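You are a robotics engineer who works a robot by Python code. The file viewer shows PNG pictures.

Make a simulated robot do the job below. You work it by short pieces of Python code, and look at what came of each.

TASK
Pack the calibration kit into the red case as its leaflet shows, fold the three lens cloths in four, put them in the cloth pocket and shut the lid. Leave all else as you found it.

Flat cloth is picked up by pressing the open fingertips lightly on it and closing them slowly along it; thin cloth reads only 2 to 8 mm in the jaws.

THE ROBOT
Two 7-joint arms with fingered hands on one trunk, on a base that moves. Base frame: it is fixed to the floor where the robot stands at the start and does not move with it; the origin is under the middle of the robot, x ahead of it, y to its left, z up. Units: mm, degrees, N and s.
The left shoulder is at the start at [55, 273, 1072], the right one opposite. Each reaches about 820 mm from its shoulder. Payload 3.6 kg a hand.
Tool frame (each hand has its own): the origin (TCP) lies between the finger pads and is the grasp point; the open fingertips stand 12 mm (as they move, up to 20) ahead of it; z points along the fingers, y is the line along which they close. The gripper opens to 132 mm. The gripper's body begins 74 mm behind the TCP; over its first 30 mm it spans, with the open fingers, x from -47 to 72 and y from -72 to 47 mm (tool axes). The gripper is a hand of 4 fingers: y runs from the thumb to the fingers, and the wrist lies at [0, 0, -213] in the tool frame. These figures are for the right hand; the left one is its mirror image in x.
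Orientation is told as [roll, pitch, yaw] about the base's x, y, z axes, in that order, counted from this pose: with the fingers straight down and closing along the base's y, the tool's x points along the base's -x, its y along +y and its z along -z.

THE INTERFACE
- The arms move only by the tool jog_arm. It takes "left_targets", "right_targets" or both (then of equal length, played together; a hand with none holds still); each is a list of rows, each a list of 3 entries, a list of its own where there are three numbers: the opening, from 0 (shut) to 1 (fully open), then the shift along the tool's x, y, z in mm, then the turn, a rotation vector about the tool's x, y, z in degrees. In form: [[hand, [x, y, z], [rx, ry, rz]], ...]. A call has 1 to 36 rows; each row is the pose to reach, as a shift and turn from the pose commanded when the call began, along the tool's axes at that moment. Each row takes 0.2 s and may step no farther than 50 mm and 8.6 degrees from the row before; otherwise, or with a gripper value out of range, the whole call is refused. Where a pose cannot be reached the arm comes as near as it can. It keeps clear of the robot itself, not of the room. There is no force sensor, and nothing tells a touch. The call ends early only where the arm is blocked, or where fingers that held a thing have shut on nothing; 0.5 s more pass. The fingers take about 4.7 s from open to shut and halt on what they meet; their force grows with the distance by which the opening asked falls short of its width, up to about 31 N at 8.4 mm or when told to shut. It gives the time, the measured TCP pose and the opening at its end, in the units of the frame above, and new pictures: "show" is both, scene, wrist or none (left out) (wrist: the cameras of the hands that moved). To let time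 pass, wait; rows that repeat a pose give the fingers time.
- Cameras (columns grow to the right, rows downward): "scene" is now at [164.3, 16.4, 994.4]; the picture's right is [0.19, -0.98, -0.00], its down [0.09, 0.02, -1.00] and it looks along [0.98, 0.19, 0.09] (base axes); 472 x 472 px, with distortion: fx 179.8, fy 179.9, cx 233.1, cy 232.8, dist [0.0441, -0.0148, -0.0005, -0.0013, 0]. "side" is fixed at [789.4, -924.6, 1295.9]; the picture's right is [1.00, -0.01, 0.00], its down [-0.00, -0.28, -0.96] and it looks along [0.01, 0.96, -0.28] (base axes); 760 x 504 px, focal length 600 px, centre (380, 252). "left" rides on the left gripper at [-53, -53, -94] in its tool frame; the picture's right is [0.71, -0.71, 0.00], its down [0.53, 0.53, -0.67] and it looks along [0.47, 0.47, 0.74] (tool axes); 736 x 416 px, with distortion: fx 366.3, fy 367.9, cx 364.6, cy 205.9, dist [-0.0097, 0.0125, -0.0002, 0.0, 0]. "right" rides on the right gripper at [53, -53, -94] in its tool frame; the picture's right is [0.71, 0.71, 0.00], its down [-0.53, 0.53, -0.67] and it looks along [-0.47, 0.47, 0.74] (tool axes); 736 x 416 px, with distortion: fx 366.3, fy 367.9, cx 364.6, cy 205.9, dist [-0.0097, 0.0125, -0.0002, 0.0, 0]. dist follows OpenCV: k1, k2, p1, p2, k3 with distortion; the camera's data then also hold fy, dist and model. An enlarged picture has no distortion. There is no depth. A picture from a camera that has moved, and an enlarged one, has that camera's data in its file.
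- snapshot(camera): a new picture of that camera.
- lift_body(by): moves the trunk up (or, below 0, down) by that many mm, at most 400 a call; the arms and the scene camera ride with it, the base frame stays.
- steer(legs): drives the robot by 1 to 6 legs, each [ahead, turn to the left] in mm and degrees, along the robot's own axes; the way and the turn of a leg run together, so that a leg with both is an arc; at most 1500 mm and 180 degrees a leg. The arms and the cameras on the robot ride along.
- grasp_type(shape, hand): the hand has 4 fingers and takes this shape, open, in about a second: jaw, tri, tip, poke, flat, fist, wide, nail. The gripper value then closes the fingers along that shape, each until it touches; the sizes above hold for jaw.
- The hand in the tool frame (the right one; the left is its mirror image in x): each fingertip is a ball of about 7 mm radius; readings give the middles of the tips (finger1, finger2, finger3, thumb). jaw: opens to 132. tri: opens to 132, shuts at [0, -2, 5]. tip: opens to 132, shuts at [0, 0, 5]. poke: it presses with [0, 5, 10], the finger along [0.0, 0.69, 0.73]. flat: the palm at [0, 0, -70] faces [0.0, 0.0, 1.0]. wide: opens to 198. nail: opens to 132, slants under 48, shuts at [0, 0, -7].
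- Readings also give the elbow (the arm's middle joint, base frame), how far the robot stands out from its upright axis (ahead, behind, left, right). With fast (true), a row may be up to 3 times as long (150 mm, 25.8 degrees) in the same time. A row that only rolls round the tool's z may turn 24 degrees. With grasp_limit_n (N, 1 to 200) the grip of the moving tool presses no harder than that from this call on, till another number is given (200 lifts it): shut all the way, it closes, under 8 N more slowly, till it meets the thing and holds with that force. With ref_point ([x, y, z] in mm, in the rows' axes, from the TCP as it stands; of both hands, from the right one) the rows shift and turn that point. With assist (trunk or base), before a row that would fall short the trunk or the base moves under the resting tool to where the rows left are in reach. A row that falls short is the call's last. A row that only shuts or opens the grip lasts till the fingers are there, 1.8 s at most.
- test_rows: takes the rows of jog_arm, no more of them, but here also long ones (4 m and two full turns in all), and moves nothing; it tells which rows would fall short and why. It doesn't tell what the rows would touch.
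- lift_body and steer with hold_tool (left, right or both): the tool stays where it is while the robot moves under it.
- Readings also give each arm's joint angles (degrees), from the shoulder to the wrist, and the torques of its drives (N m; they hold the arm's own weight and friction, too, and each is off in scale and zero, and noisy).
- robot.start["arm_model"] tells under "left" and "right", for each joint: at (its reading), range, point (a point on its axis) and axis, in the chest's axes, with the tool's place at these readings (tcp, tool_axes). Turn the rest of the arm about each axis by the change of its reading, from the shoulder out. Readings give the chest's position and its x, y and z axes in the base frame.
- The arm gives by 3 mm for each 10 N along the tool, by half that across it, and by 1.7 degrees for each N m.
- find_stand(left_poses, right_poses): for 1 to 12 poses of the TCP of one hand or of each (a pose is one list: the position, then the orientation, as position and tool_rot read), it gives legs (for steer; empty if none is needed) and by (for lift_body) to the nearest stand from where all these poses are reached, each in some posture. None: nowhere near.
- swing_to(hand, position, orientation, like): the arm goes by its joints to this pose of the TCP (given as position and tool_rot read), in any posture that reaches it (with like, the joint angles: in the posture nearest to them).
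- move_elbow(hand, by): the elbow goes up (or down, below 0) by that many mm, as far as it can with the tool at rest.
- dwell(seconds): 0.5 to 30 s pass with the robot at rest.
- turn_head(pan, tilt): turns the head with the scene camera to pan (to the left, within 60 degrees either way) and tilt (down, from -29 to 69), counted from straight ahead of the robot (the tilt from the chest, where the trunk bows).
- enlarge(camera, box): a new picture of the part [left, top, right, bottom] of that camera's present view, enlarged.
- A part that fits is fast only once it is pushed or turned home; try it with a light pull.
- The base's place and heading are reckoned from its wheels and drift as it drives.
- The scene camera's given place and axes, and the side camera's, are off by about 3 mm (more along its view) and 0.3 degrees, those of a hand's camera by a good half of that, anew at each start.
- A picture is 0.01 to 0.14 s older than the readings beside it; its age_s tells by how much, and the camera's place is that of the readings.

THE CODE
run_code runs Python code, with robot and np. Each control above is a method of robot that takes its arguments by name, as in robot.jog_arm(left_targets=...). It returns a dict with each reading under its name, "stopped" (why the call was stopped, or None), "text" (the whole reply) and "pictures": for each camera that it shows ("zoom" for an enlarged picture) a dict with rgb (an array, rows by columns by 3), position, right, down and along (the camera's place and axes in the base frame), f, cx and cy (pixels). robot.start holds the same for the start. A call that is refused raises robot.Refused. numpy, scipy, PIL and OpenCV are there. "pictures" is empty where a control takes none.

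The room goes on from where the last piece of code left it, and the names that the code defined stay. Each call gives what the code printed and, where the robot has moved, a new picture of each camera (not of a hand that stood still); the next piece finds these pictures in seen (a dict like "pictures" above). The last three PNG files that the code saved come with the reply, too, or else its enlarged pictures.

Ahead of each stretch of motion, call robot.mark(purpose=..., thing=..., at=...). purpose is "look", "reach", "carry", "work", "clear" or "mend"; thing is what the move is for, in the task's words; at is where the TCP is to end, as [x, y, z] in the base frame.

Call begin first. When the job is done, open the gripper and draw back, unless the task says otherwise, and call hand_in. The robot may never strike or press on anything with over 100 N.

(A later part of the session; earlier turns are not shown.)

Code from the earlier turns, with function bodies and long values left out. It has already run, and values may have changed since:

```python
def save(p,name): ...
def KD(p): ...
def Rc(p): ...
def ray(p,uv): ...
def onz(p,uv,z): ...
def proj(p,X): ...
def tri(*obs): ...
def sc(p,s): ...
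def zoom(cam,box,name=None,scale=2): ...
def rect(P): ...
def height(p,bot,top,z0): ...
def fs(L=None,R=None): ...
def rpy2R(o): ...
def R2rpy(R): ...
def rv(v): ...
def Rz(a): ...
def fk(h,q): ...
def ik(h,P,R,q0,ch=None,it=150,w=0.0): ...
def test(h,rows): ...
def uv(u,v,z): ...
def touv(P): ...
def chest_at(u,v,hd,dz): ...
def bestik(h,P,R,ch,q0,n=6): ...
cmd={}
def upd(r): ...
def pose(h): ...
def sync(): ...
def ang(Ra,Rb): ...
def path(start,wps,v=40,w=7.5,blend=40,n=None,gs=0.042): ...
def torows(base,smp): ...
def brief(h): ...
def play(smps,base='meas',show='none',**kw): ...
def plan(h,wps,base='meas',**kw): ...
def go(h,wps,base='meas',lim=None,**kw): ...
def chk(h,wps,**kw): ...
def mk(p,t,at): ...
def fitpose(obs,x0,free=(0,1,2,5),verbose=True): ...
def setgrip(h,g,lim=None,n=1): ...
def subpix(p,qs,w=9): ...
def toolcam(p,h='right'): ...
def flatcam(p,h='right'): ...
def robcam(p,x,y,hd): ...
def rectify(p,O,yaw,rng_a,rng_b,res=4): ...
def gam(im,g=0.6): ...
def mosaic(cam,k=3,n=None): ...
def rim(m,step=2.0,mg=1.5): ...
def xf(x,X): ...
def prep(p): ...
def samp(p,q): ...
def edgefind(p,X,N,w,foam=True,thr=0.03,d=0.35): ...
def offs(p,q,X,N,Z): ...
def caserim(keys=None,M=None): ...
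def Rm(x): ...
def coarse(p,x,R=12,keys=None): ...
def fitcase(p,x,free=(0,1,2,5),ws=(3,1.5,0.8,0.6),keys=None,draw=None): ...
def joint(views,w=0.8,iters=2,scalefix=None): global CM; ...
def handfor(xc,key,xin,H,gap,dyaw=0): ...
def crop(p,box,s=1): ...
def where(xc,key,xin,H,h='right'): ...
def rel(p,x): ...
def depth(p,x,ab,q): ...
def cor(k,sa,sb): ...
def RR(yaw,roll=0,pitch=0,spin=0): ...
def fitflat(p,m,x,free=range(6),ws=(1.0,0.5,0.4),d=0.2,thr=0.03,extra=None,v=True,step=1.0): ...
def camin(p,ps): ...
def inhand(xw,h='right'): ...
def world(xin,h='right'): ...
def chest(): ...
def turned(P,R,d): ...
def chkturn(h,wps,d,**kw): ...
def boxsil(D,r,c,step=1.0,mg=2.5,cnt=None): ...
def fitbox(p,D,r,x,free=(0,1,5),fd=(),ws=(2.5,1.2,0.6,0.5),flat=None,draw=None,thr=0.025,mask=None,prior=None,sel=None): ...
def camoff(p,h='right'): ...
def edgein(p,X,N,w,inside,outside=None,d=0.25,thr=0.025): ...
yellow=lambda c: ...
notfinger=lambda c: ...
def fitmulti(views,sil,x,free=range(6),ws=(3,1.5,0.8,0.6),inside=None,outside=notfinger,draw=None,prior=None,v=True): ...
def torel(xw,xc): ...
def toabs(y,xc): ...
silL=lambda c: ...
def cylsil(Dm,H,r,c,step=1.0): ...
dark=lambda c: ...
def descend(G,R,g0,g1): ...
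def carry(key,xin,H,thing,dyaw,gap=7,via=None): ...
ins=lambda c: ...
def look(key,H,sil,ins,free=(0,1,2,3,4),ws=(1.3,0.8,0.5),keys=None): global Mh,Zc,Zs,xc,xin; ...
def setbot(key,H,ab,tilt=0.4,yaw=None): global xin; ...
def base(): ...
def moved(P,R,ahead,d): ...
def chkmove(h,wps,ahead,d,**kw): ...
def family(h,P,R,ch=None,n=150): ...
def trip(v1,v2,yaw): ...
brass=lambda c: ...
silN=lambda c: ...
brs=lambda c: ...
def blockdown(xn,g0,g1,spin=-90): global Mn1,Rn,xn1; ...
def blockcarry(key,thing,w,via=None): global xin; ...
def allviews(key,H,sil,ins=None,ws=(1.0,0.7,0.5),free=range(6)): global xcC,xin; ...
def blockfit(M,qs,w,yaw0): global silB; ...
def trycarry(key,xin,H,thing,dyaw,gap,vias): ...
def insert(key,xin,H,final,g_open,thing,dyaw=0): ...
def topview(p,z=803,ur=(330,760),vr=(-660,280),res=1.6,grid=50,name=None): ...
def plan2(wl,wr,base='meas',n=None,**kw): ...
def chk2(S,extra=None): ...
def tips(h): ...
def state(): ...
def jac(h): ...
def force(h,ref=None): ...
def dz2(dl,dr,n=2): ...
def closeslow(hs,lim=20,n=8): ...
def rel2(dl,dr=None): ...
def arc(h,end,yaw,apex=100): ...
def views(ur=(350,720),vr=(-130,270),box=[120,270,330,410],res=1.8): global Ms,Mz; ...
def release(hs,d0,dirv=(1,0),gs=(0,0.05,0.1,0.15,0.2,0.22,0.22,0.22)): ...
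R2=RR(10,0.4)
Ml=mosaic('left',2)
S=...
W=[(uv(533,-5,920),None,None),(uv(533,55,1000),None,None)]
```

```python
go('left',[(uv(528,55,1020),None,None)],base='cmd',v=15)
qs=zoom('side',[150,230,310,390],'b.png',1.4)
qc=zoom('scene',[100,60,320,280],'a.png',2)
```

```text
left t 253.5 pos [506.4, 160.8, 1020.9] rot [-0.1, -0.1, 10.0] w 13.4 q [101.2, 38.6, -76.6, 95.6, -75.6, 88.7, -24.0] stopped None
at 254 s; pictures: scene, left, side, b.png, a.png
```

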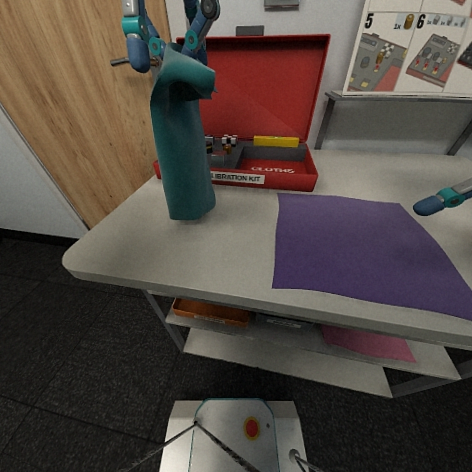

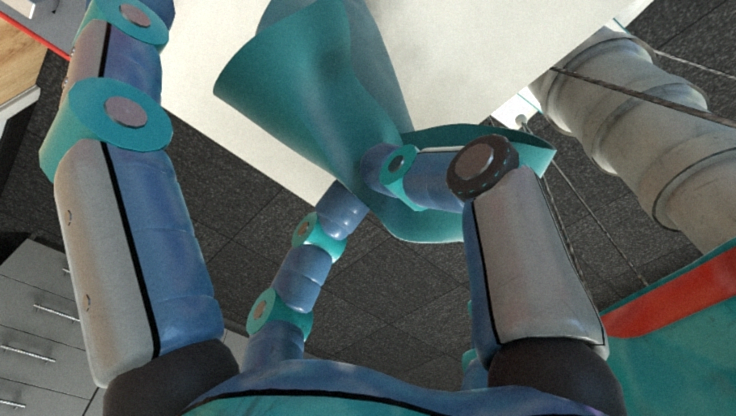

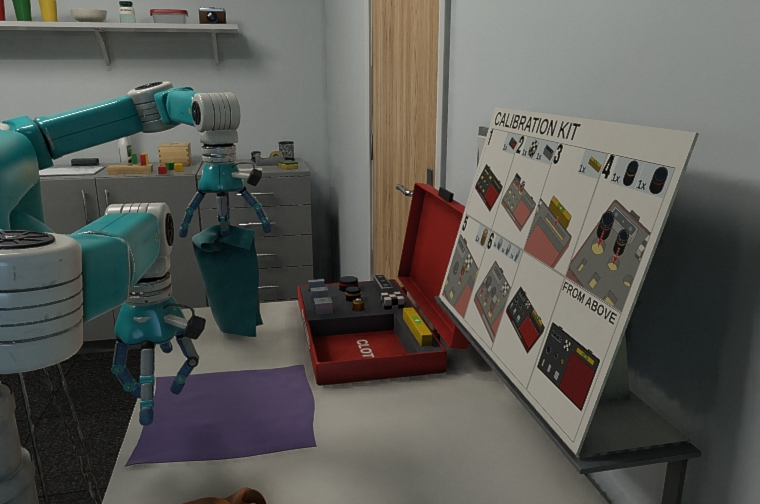

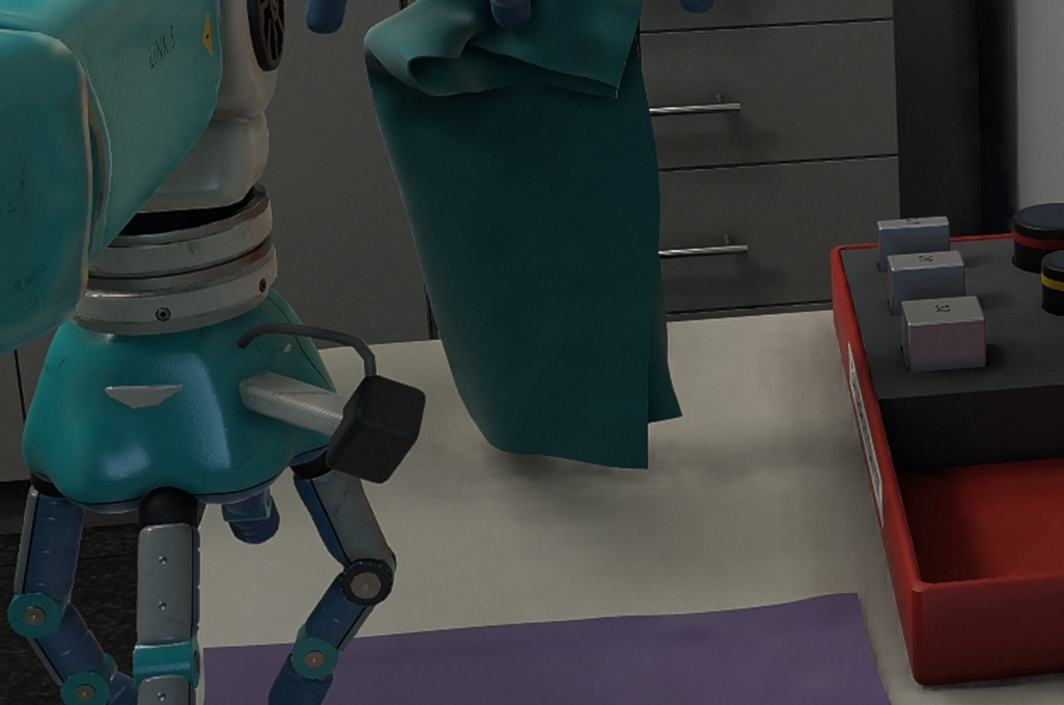

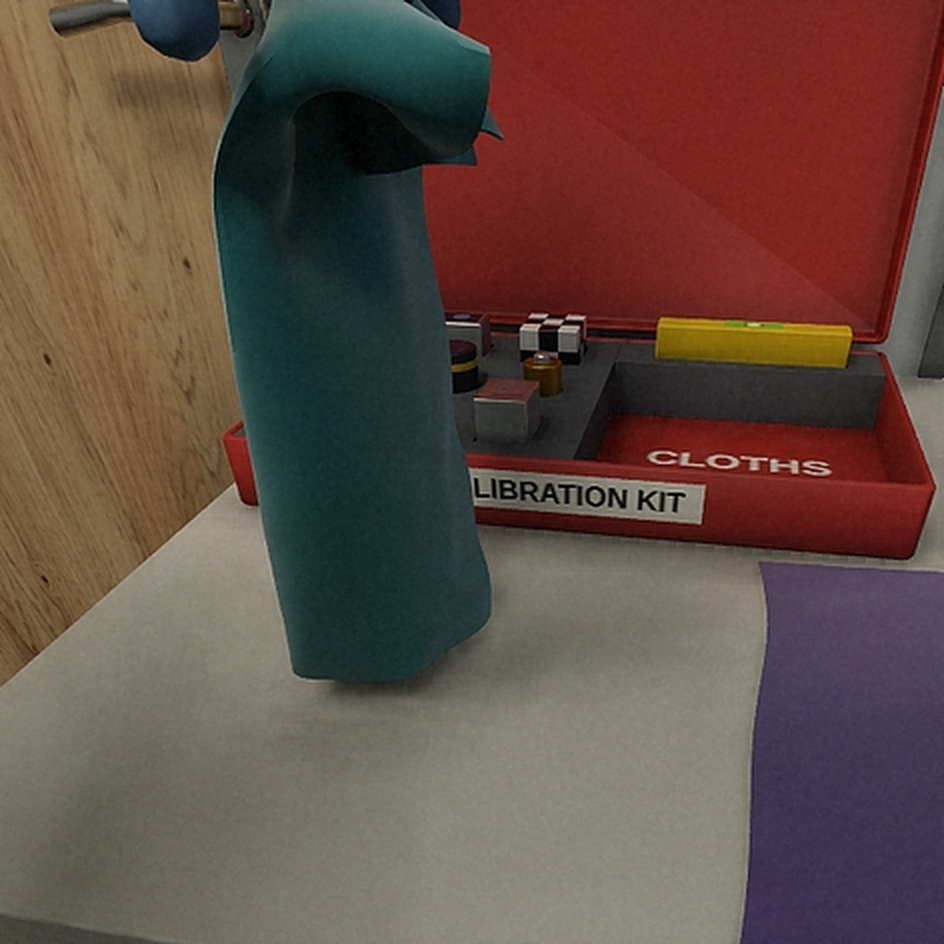

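```python
go('left',[(uv(526,62,1006),None,None),(uv(526,110,978),None,None),(uv(528,165,930),None,None),(uv(530,195,890),None,None)],base='cmd',v=22,blend=30)
qs=zoom('side',[150,230,310,390],'b.png',1.4)
qc=zoom('scene',[60,110,260,290],'a.png',2)
```

```text
left t 259.9 pos [479.9, 298.6, 890.4] rot [-0.2, 0.1, 10.1] w 13.2 q [83.5, 54.6, -82.9, 102.5, -88.5, 77.7, -37.2] stopped None
at 260 s; pictures: scene, left, side, b.png, a.png
```

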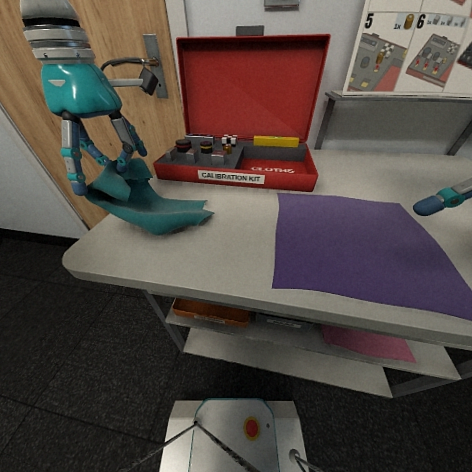

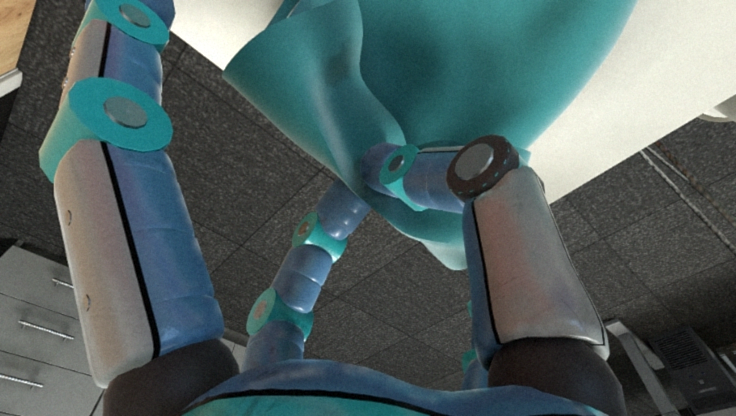

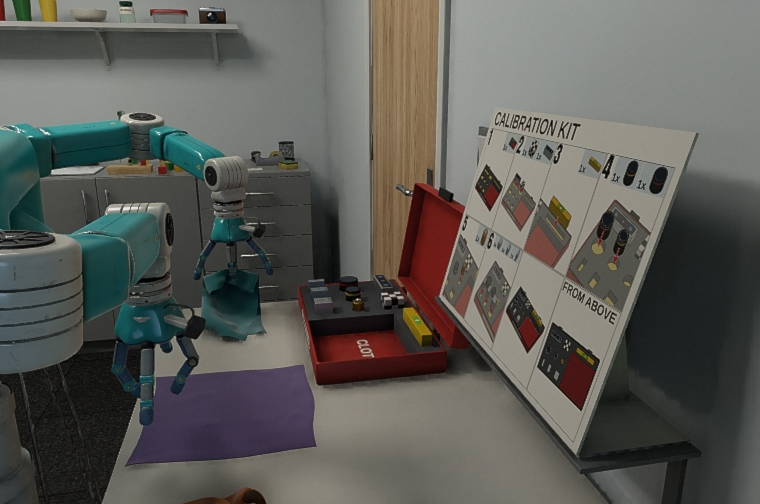

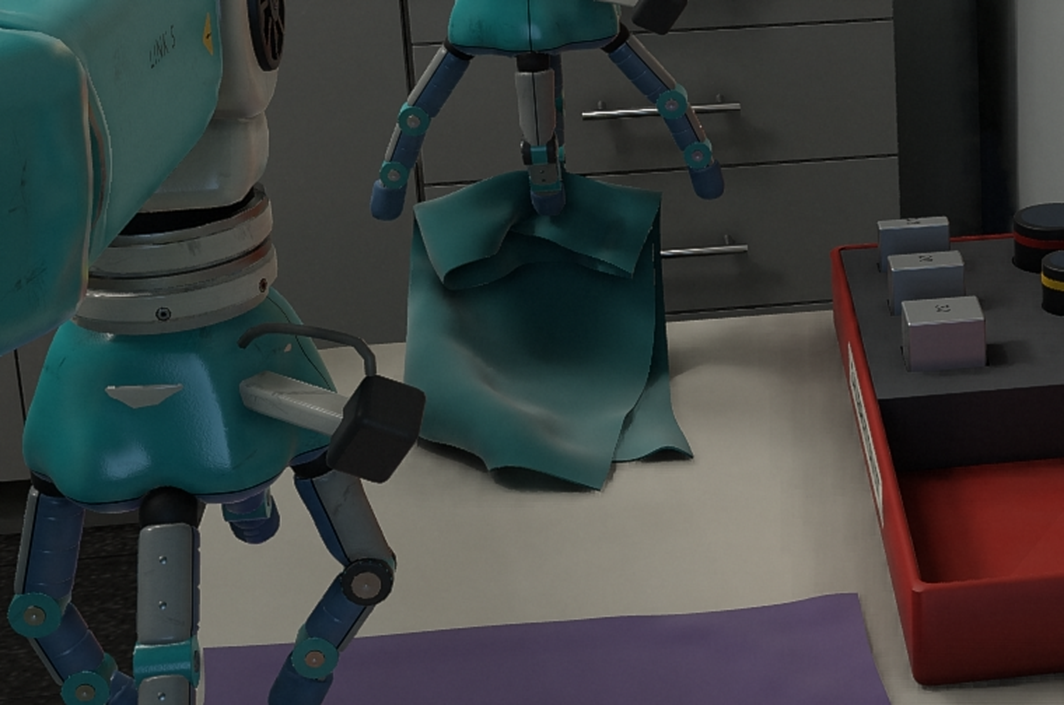

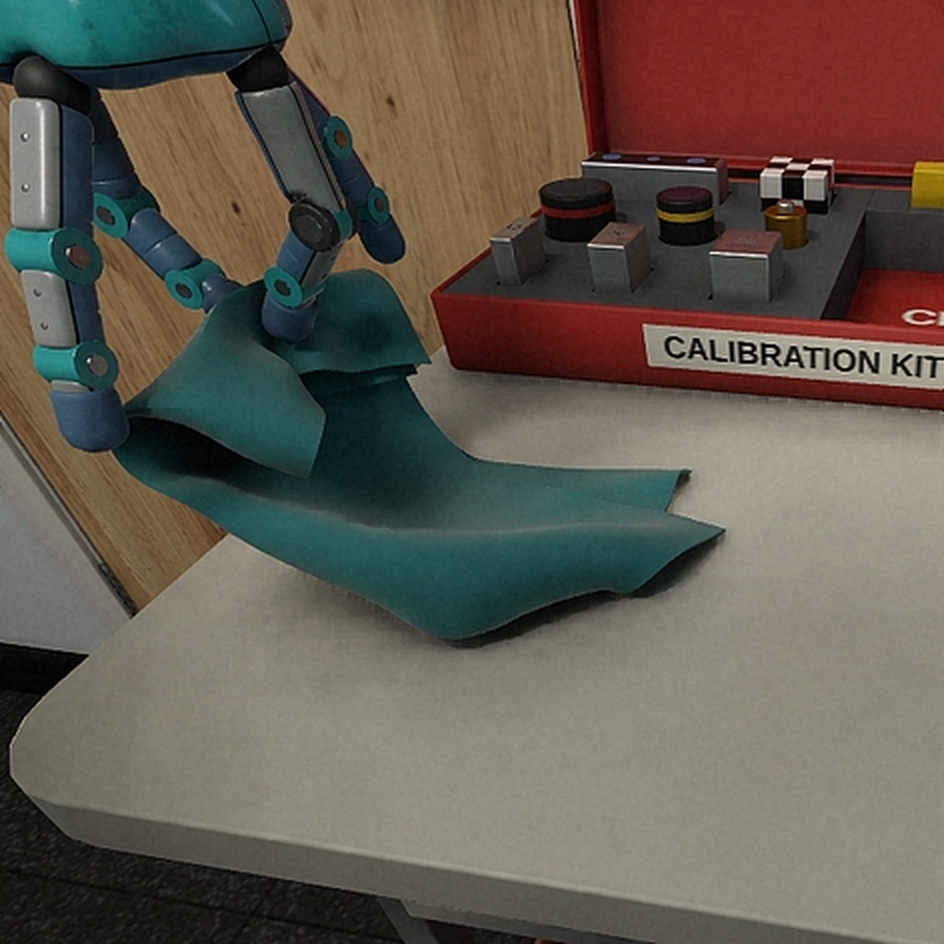

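```python
views(ur=(400,680),vr=(-40,250),box=[170,250,300,360],res=2.6)
Ml=mosaic('left',2); save(Ml,'c.png')
for a,b in [((725,531),(603,490)),((691,470),(693,458)),((633,595),(490,470))]:
    print(tri([qc,qs],[a,b]) if False else (touv(onz(qc,a,804)).round(), touv(onz(qs,b,808)).round()))
print(touv(onz(qc,(455,640),803)).round())
```

```text
(array([549.,  31., 804.]), array([556.,  33., 808.]))
(array([591.,  58., 804.]), array([596.,  60., 808.]))
(array([504.,  55., 804.]), array([506.,  65., 808.]))
[470. 109. 803.]
at 267 s; pictures: b.png, a.png, c.png
```

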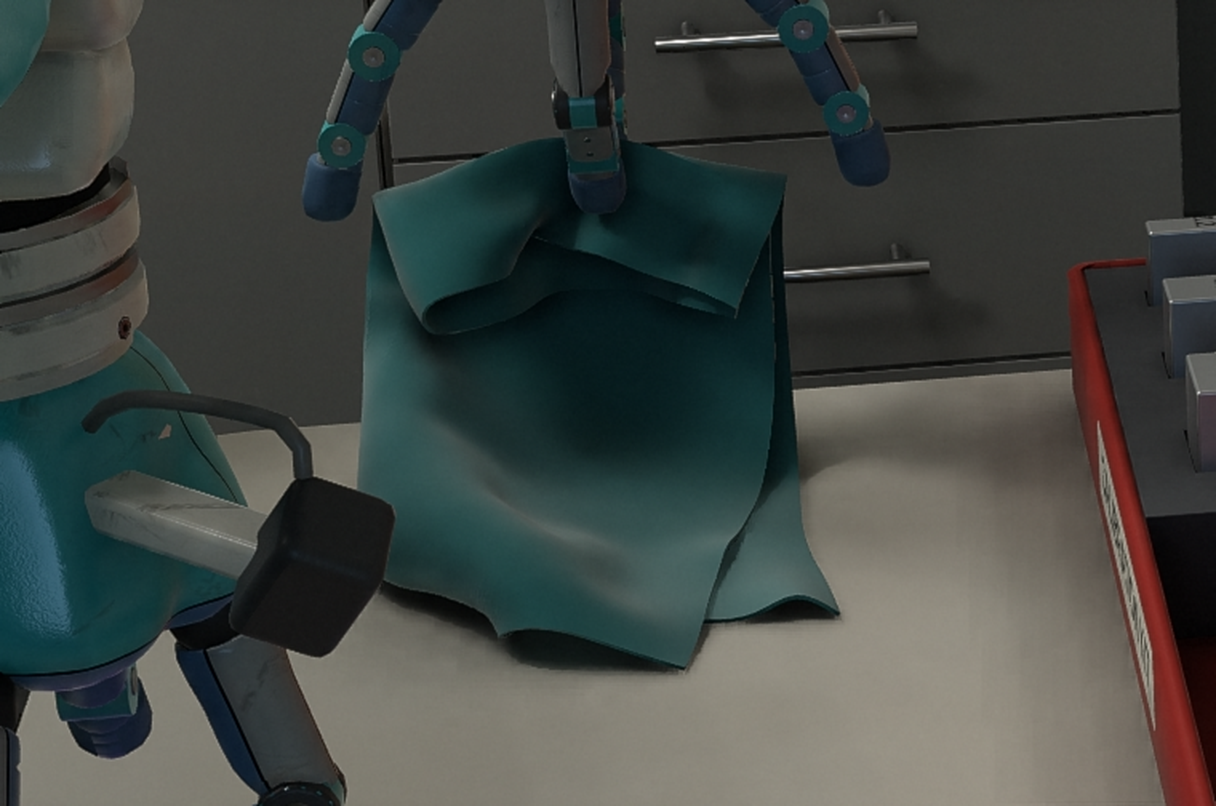

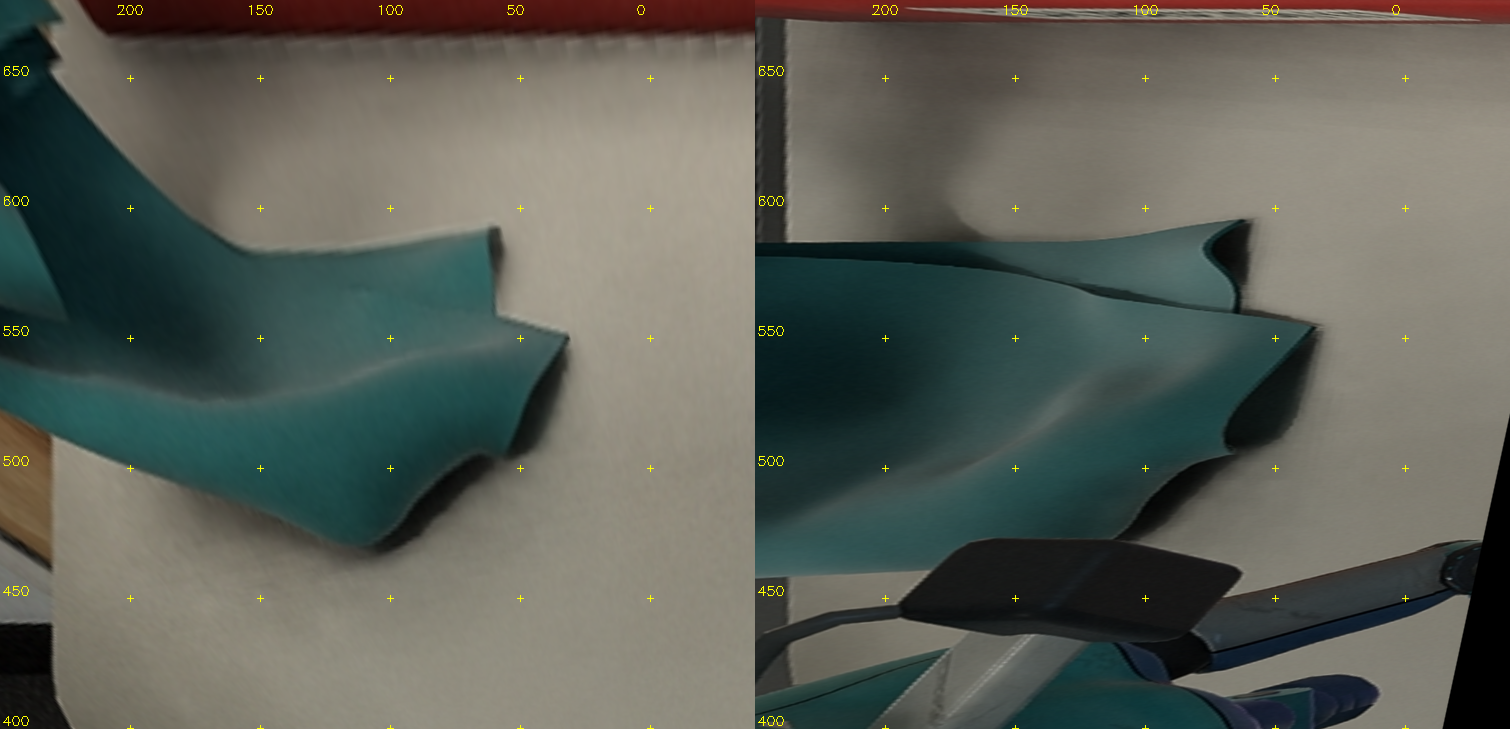

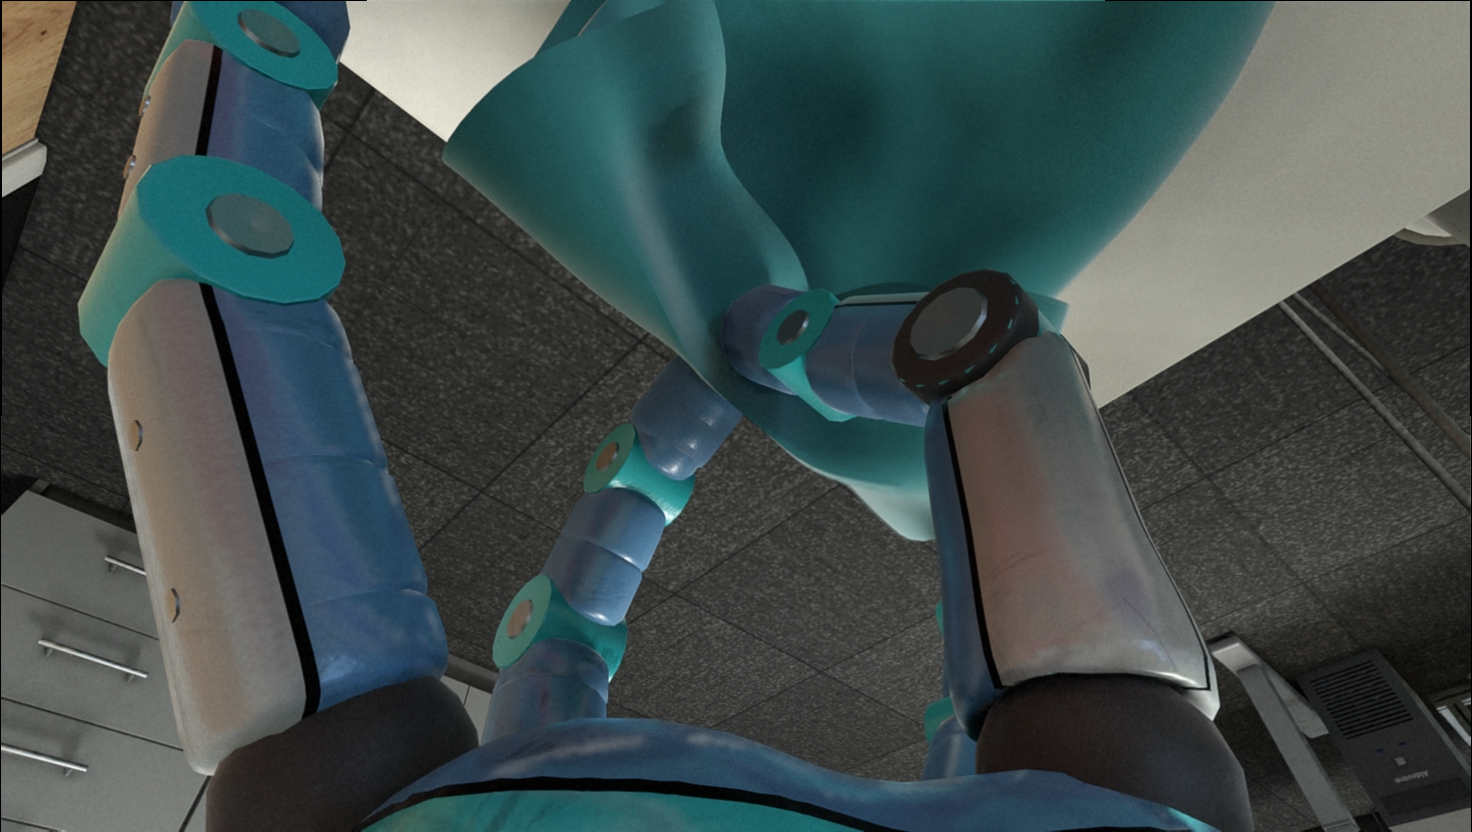

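```python
mk('mend','teal lens cloth',uv(530,255,915))
go('left',[(uv(530,218,922),None,None),(uv(530,255,915),None,None)],base='cmd',v=20,blend=20)
qs=zoom('side',[170,240,300,360],'b.png',1.4)
qc=zoom('scene',[40,110,240,290],'a.png',2)
```

```text
left t 269.0 pos [468.0, 356.9, 915.3] rot [-0.3, 0.1, 10.1] w 13.2 q [83.2, 62.9, -80.9, 101.9, -85.5, 79.6, -46.2] stopped None
at 270 s; pictures: scene, left, side, b.png, a.png
```

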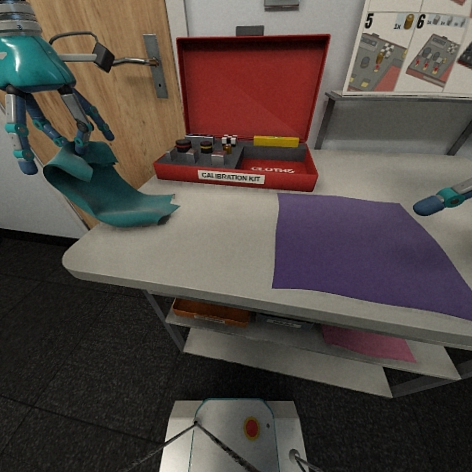

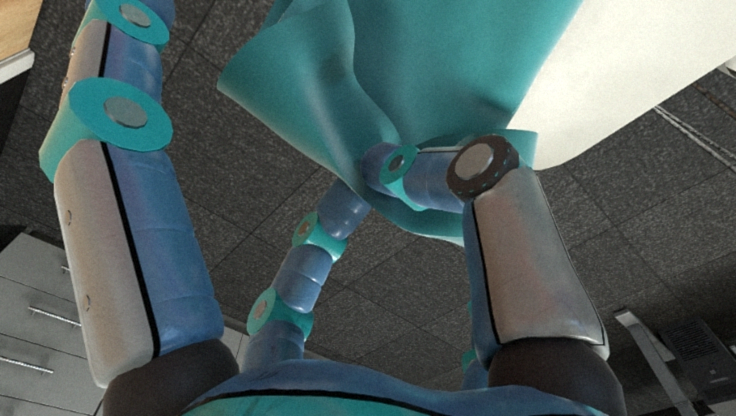

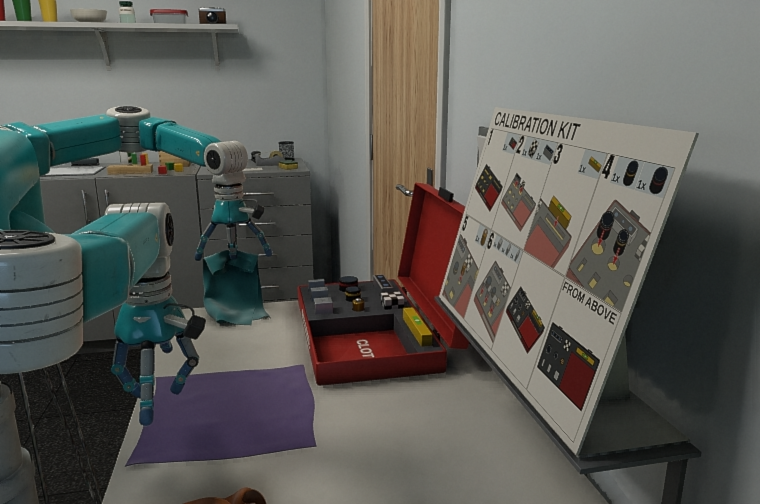

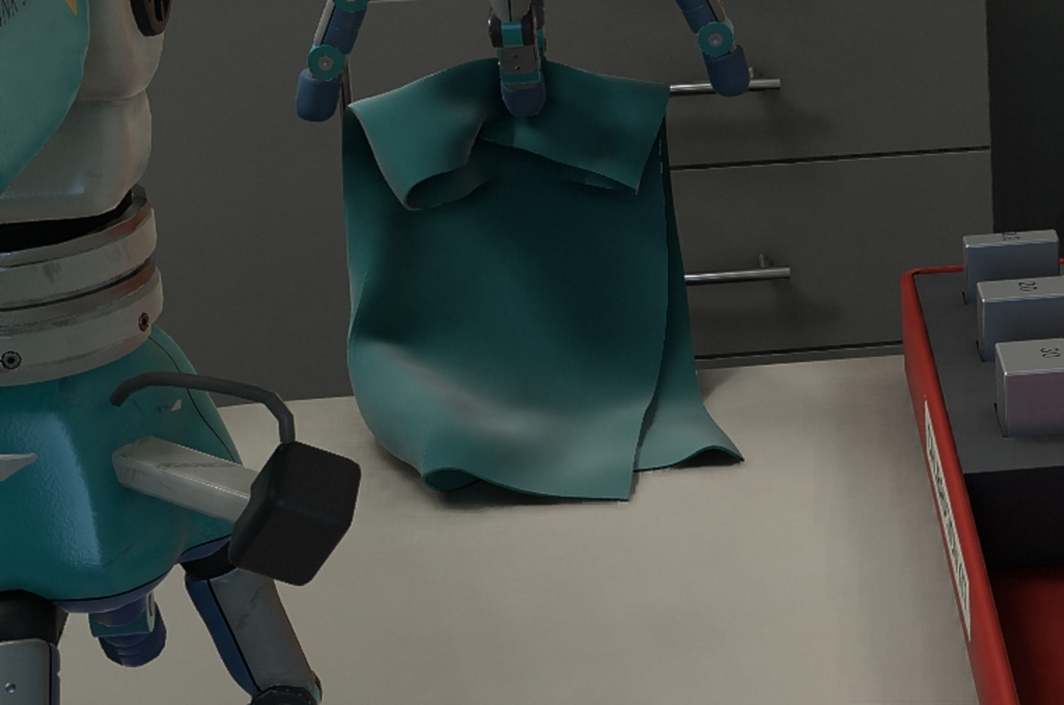

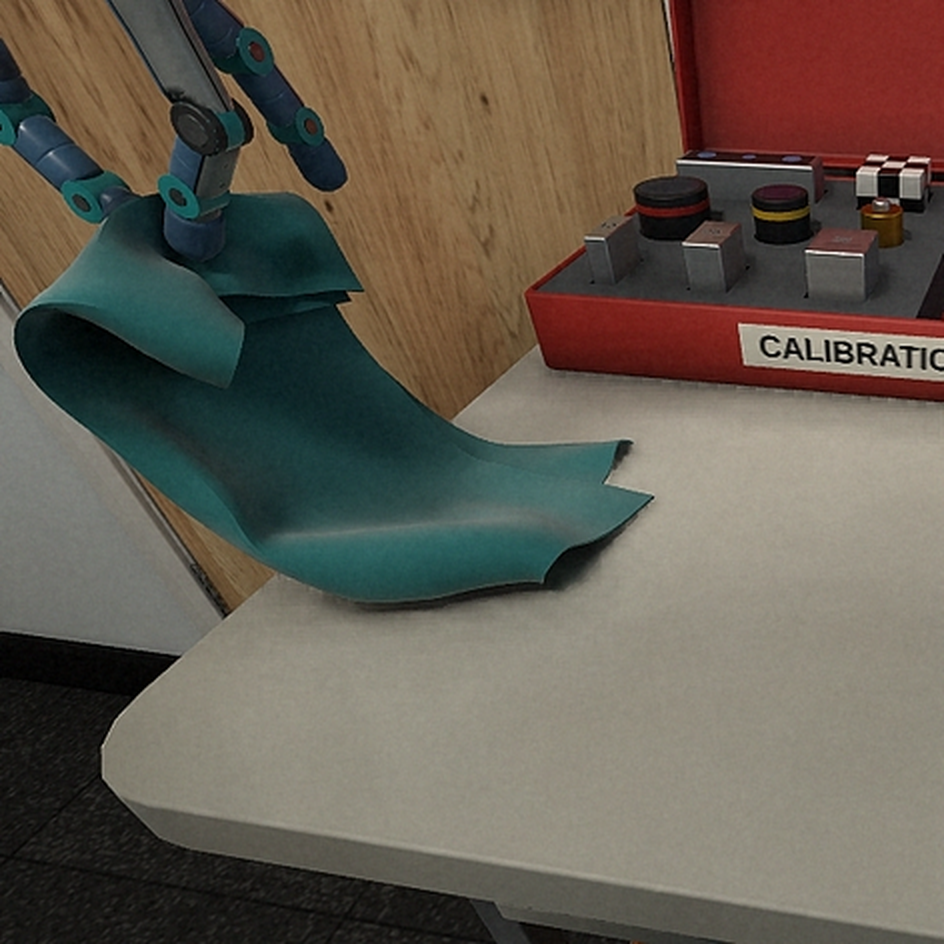

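```python
mk('mend','teal lens cloth',uv(522,90,968))
W1=[(uv(528,200,975),None,None),(uv(525,120,1025),None,None),(uv(522,-25,1026),None,None)]
W2=[(uv(522,-5,1013),None,None),(uv(522,40,997),None,None),(uv(522,90,968),None,None)]
if chk('left',W1+W2):
    S=plan('left',W1,'cmd',v=30,blend=60); 
    S2=path((S[-1][0],S[-1][1],0),W2,v=18,blend=20)
    play({'left':S+[S[-1]]+S2},'cmd')
    qs=zoom('side',[150,230,310,390],'b.png',1.4)
    qc=zoom('scene',[100,80,300,280],'a.png',2)
```

```text
14 every row is in reach
left t 274.9 pos [493.7, 194.1, 968.9] rot [-0.1, 0.0, 10.1] w 13.2 q [95.7, 43.3, -80.1, 101.5, -80.3, 83.8, -24.8] stopped None
at 275 s; pictures: scene, left, side, b.png, a.png
```

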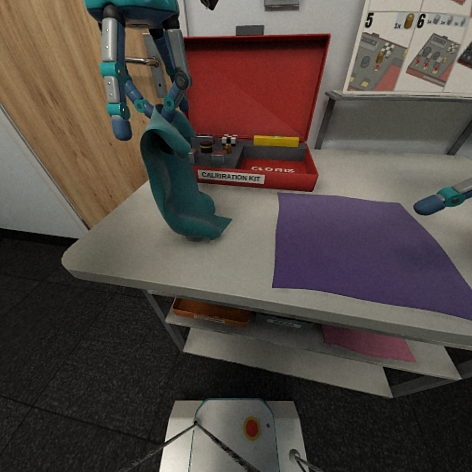

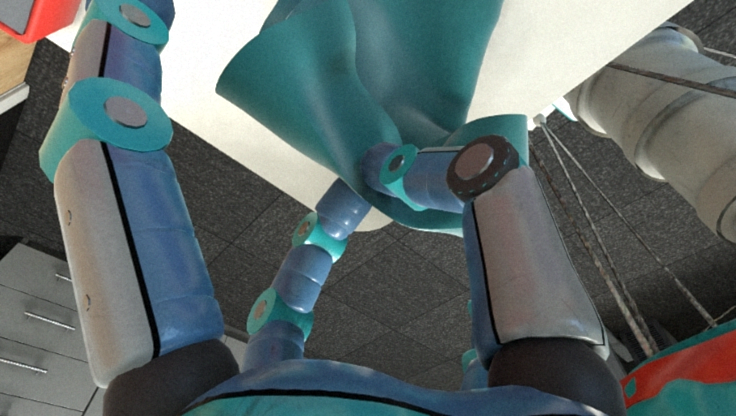

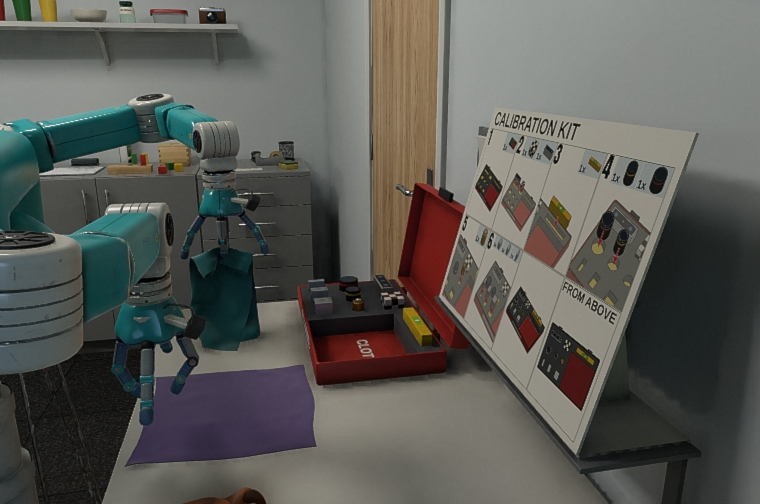

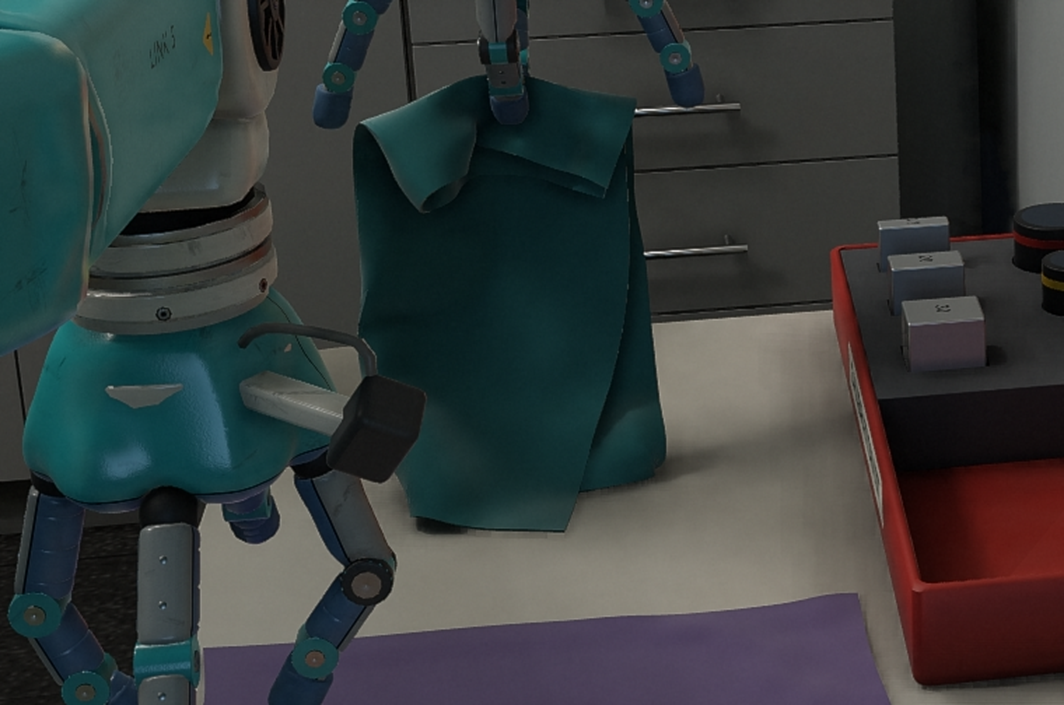

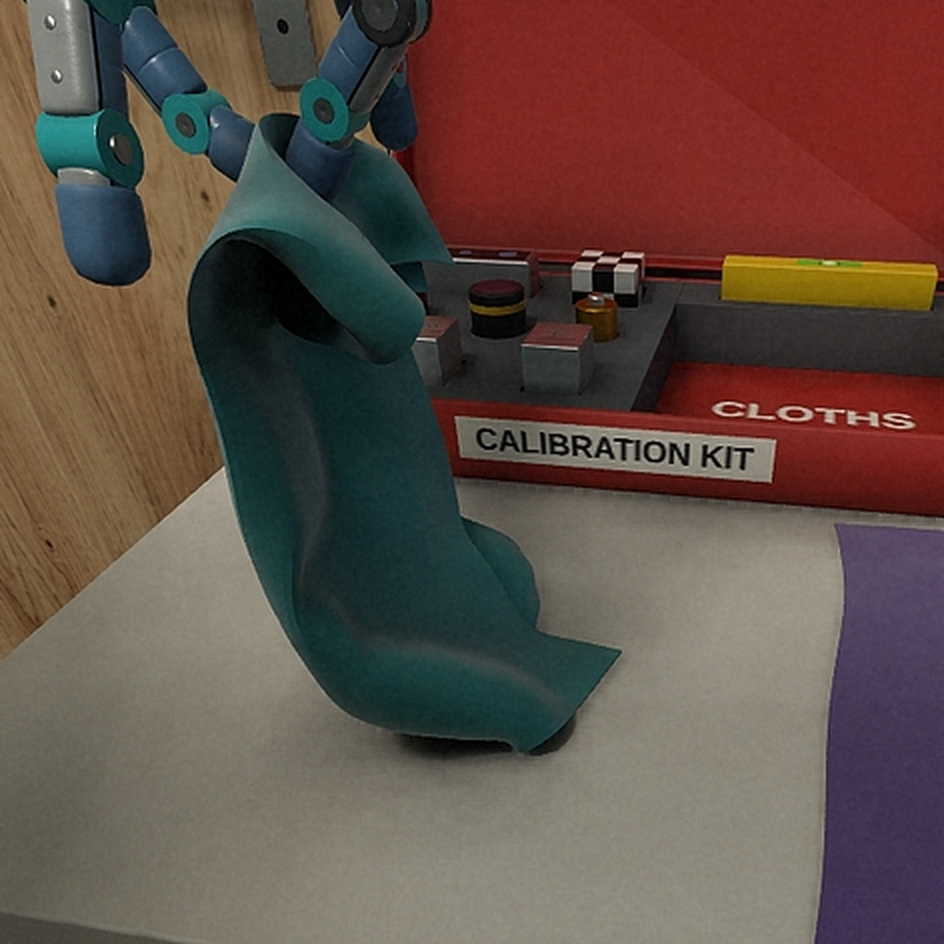

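```python
qs=zoom('side',[180,300,280,365],'b.png',1.5)
qc=zoom('scene',[160,175,250,255],'a.png',2)
Ml=mosaic('left',2); save(Ml,'c.png')
```

```text
at 276 s; pictures: b.png, a.png, c.png
```

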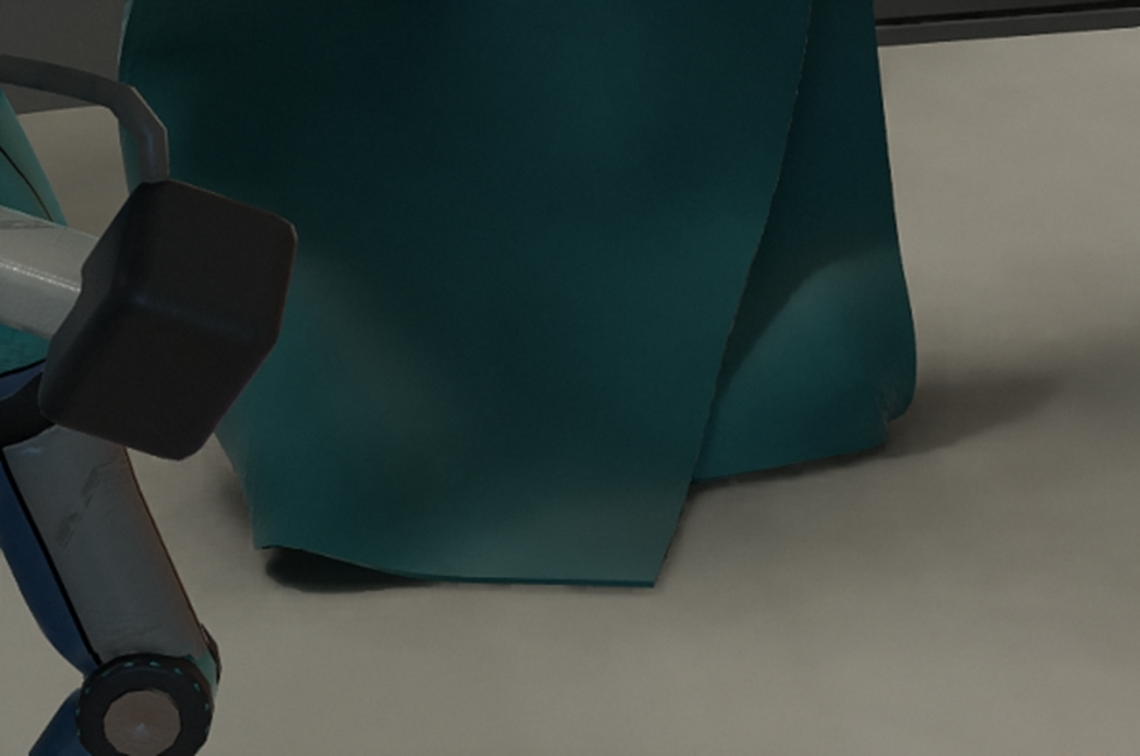

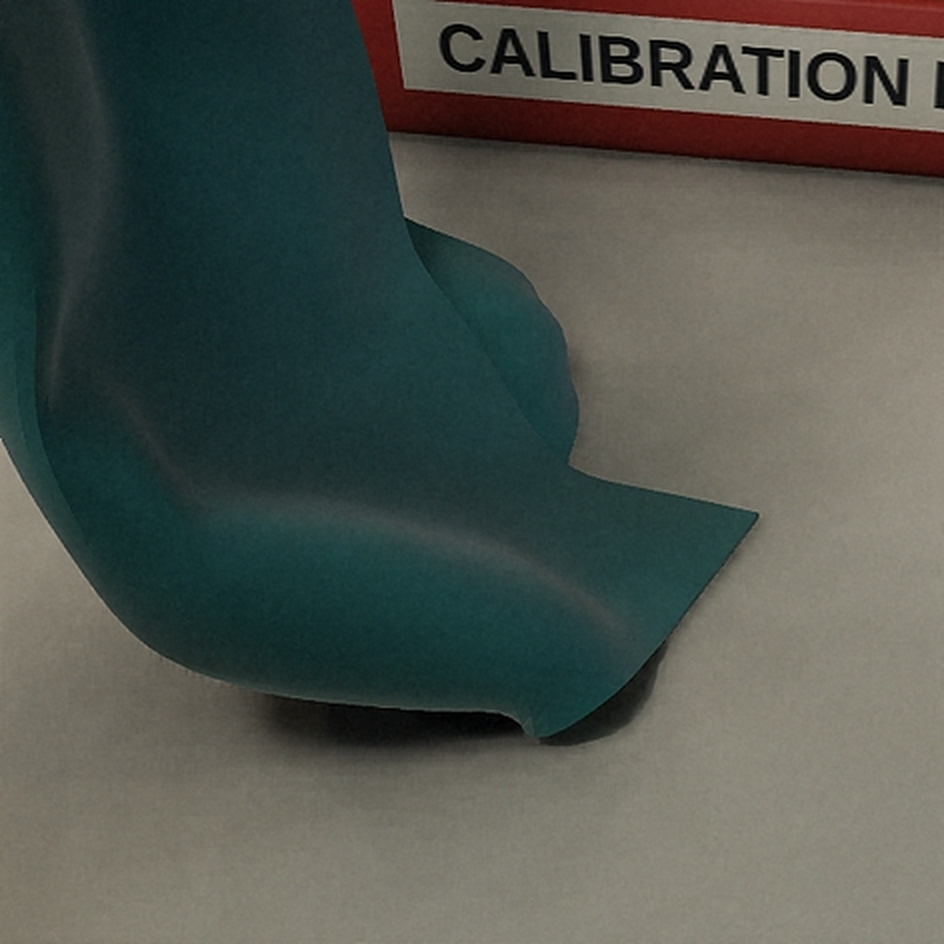

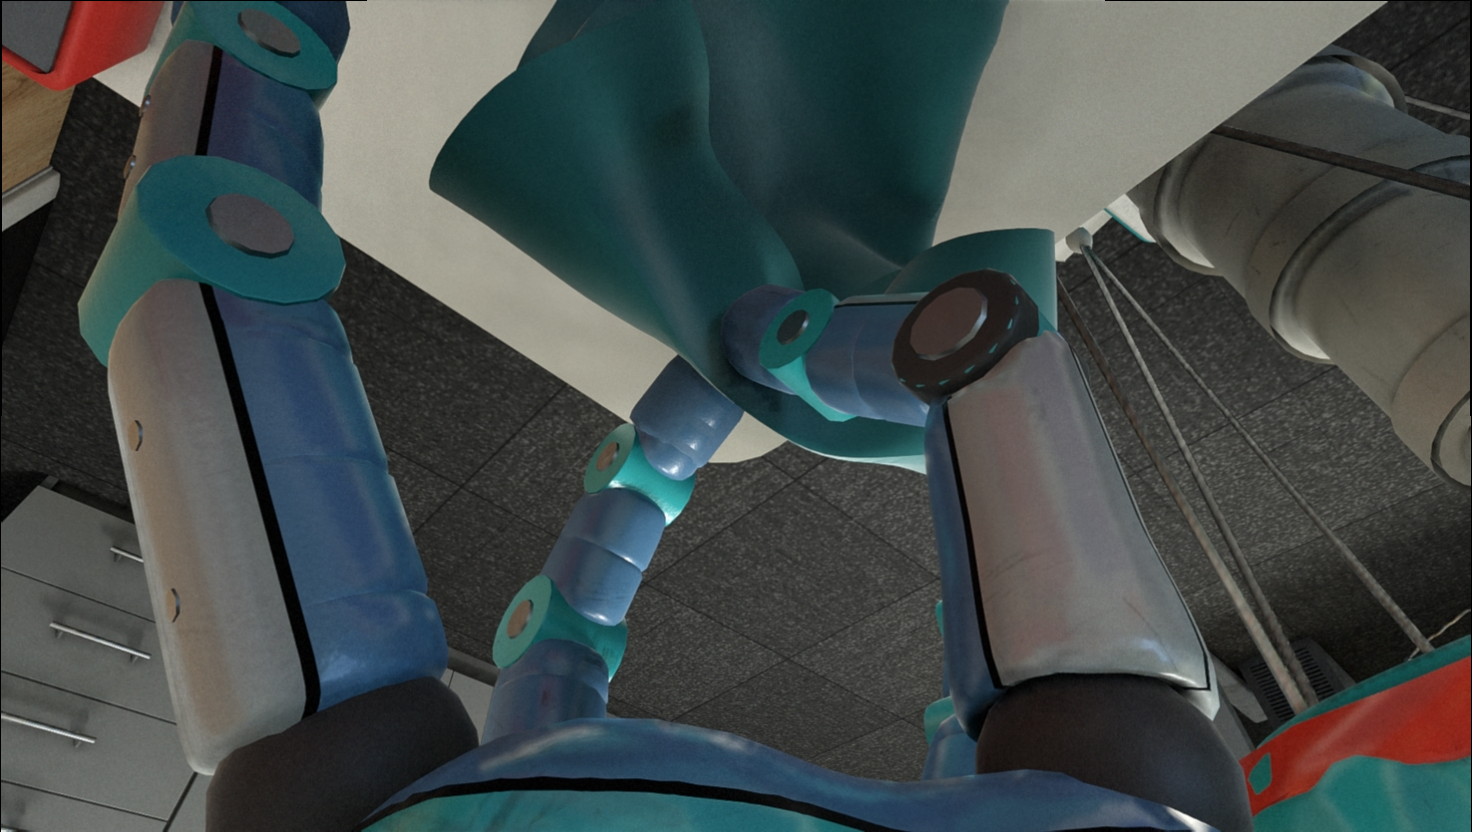

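```python
mk('work','teal lens cloth',uv(530,205,862))
go('left',[(uv(526,150,935),None,None),(uv(530,190,890),None,None),(uv(530,205,862),None,None)],base='cmd',v=22,blend=30)
views(ur=(400,680),vr=(-40,250),box=[170,260,300,370],res=2.6)
qc=zoom('scene',[80,140,260,270],'c.png',2)
```

```text
left t 278.8 pos [477.3, 308.1, 861.9] rot [-0.2, 0.1, 10.1] w 13.2 q [82.6, 54.6, -86.8, 101.6, -89.9, 73.5, -38.3] stopped None
at 282 s; pictures: scene, left, side, b.png, a.png, c.png
```

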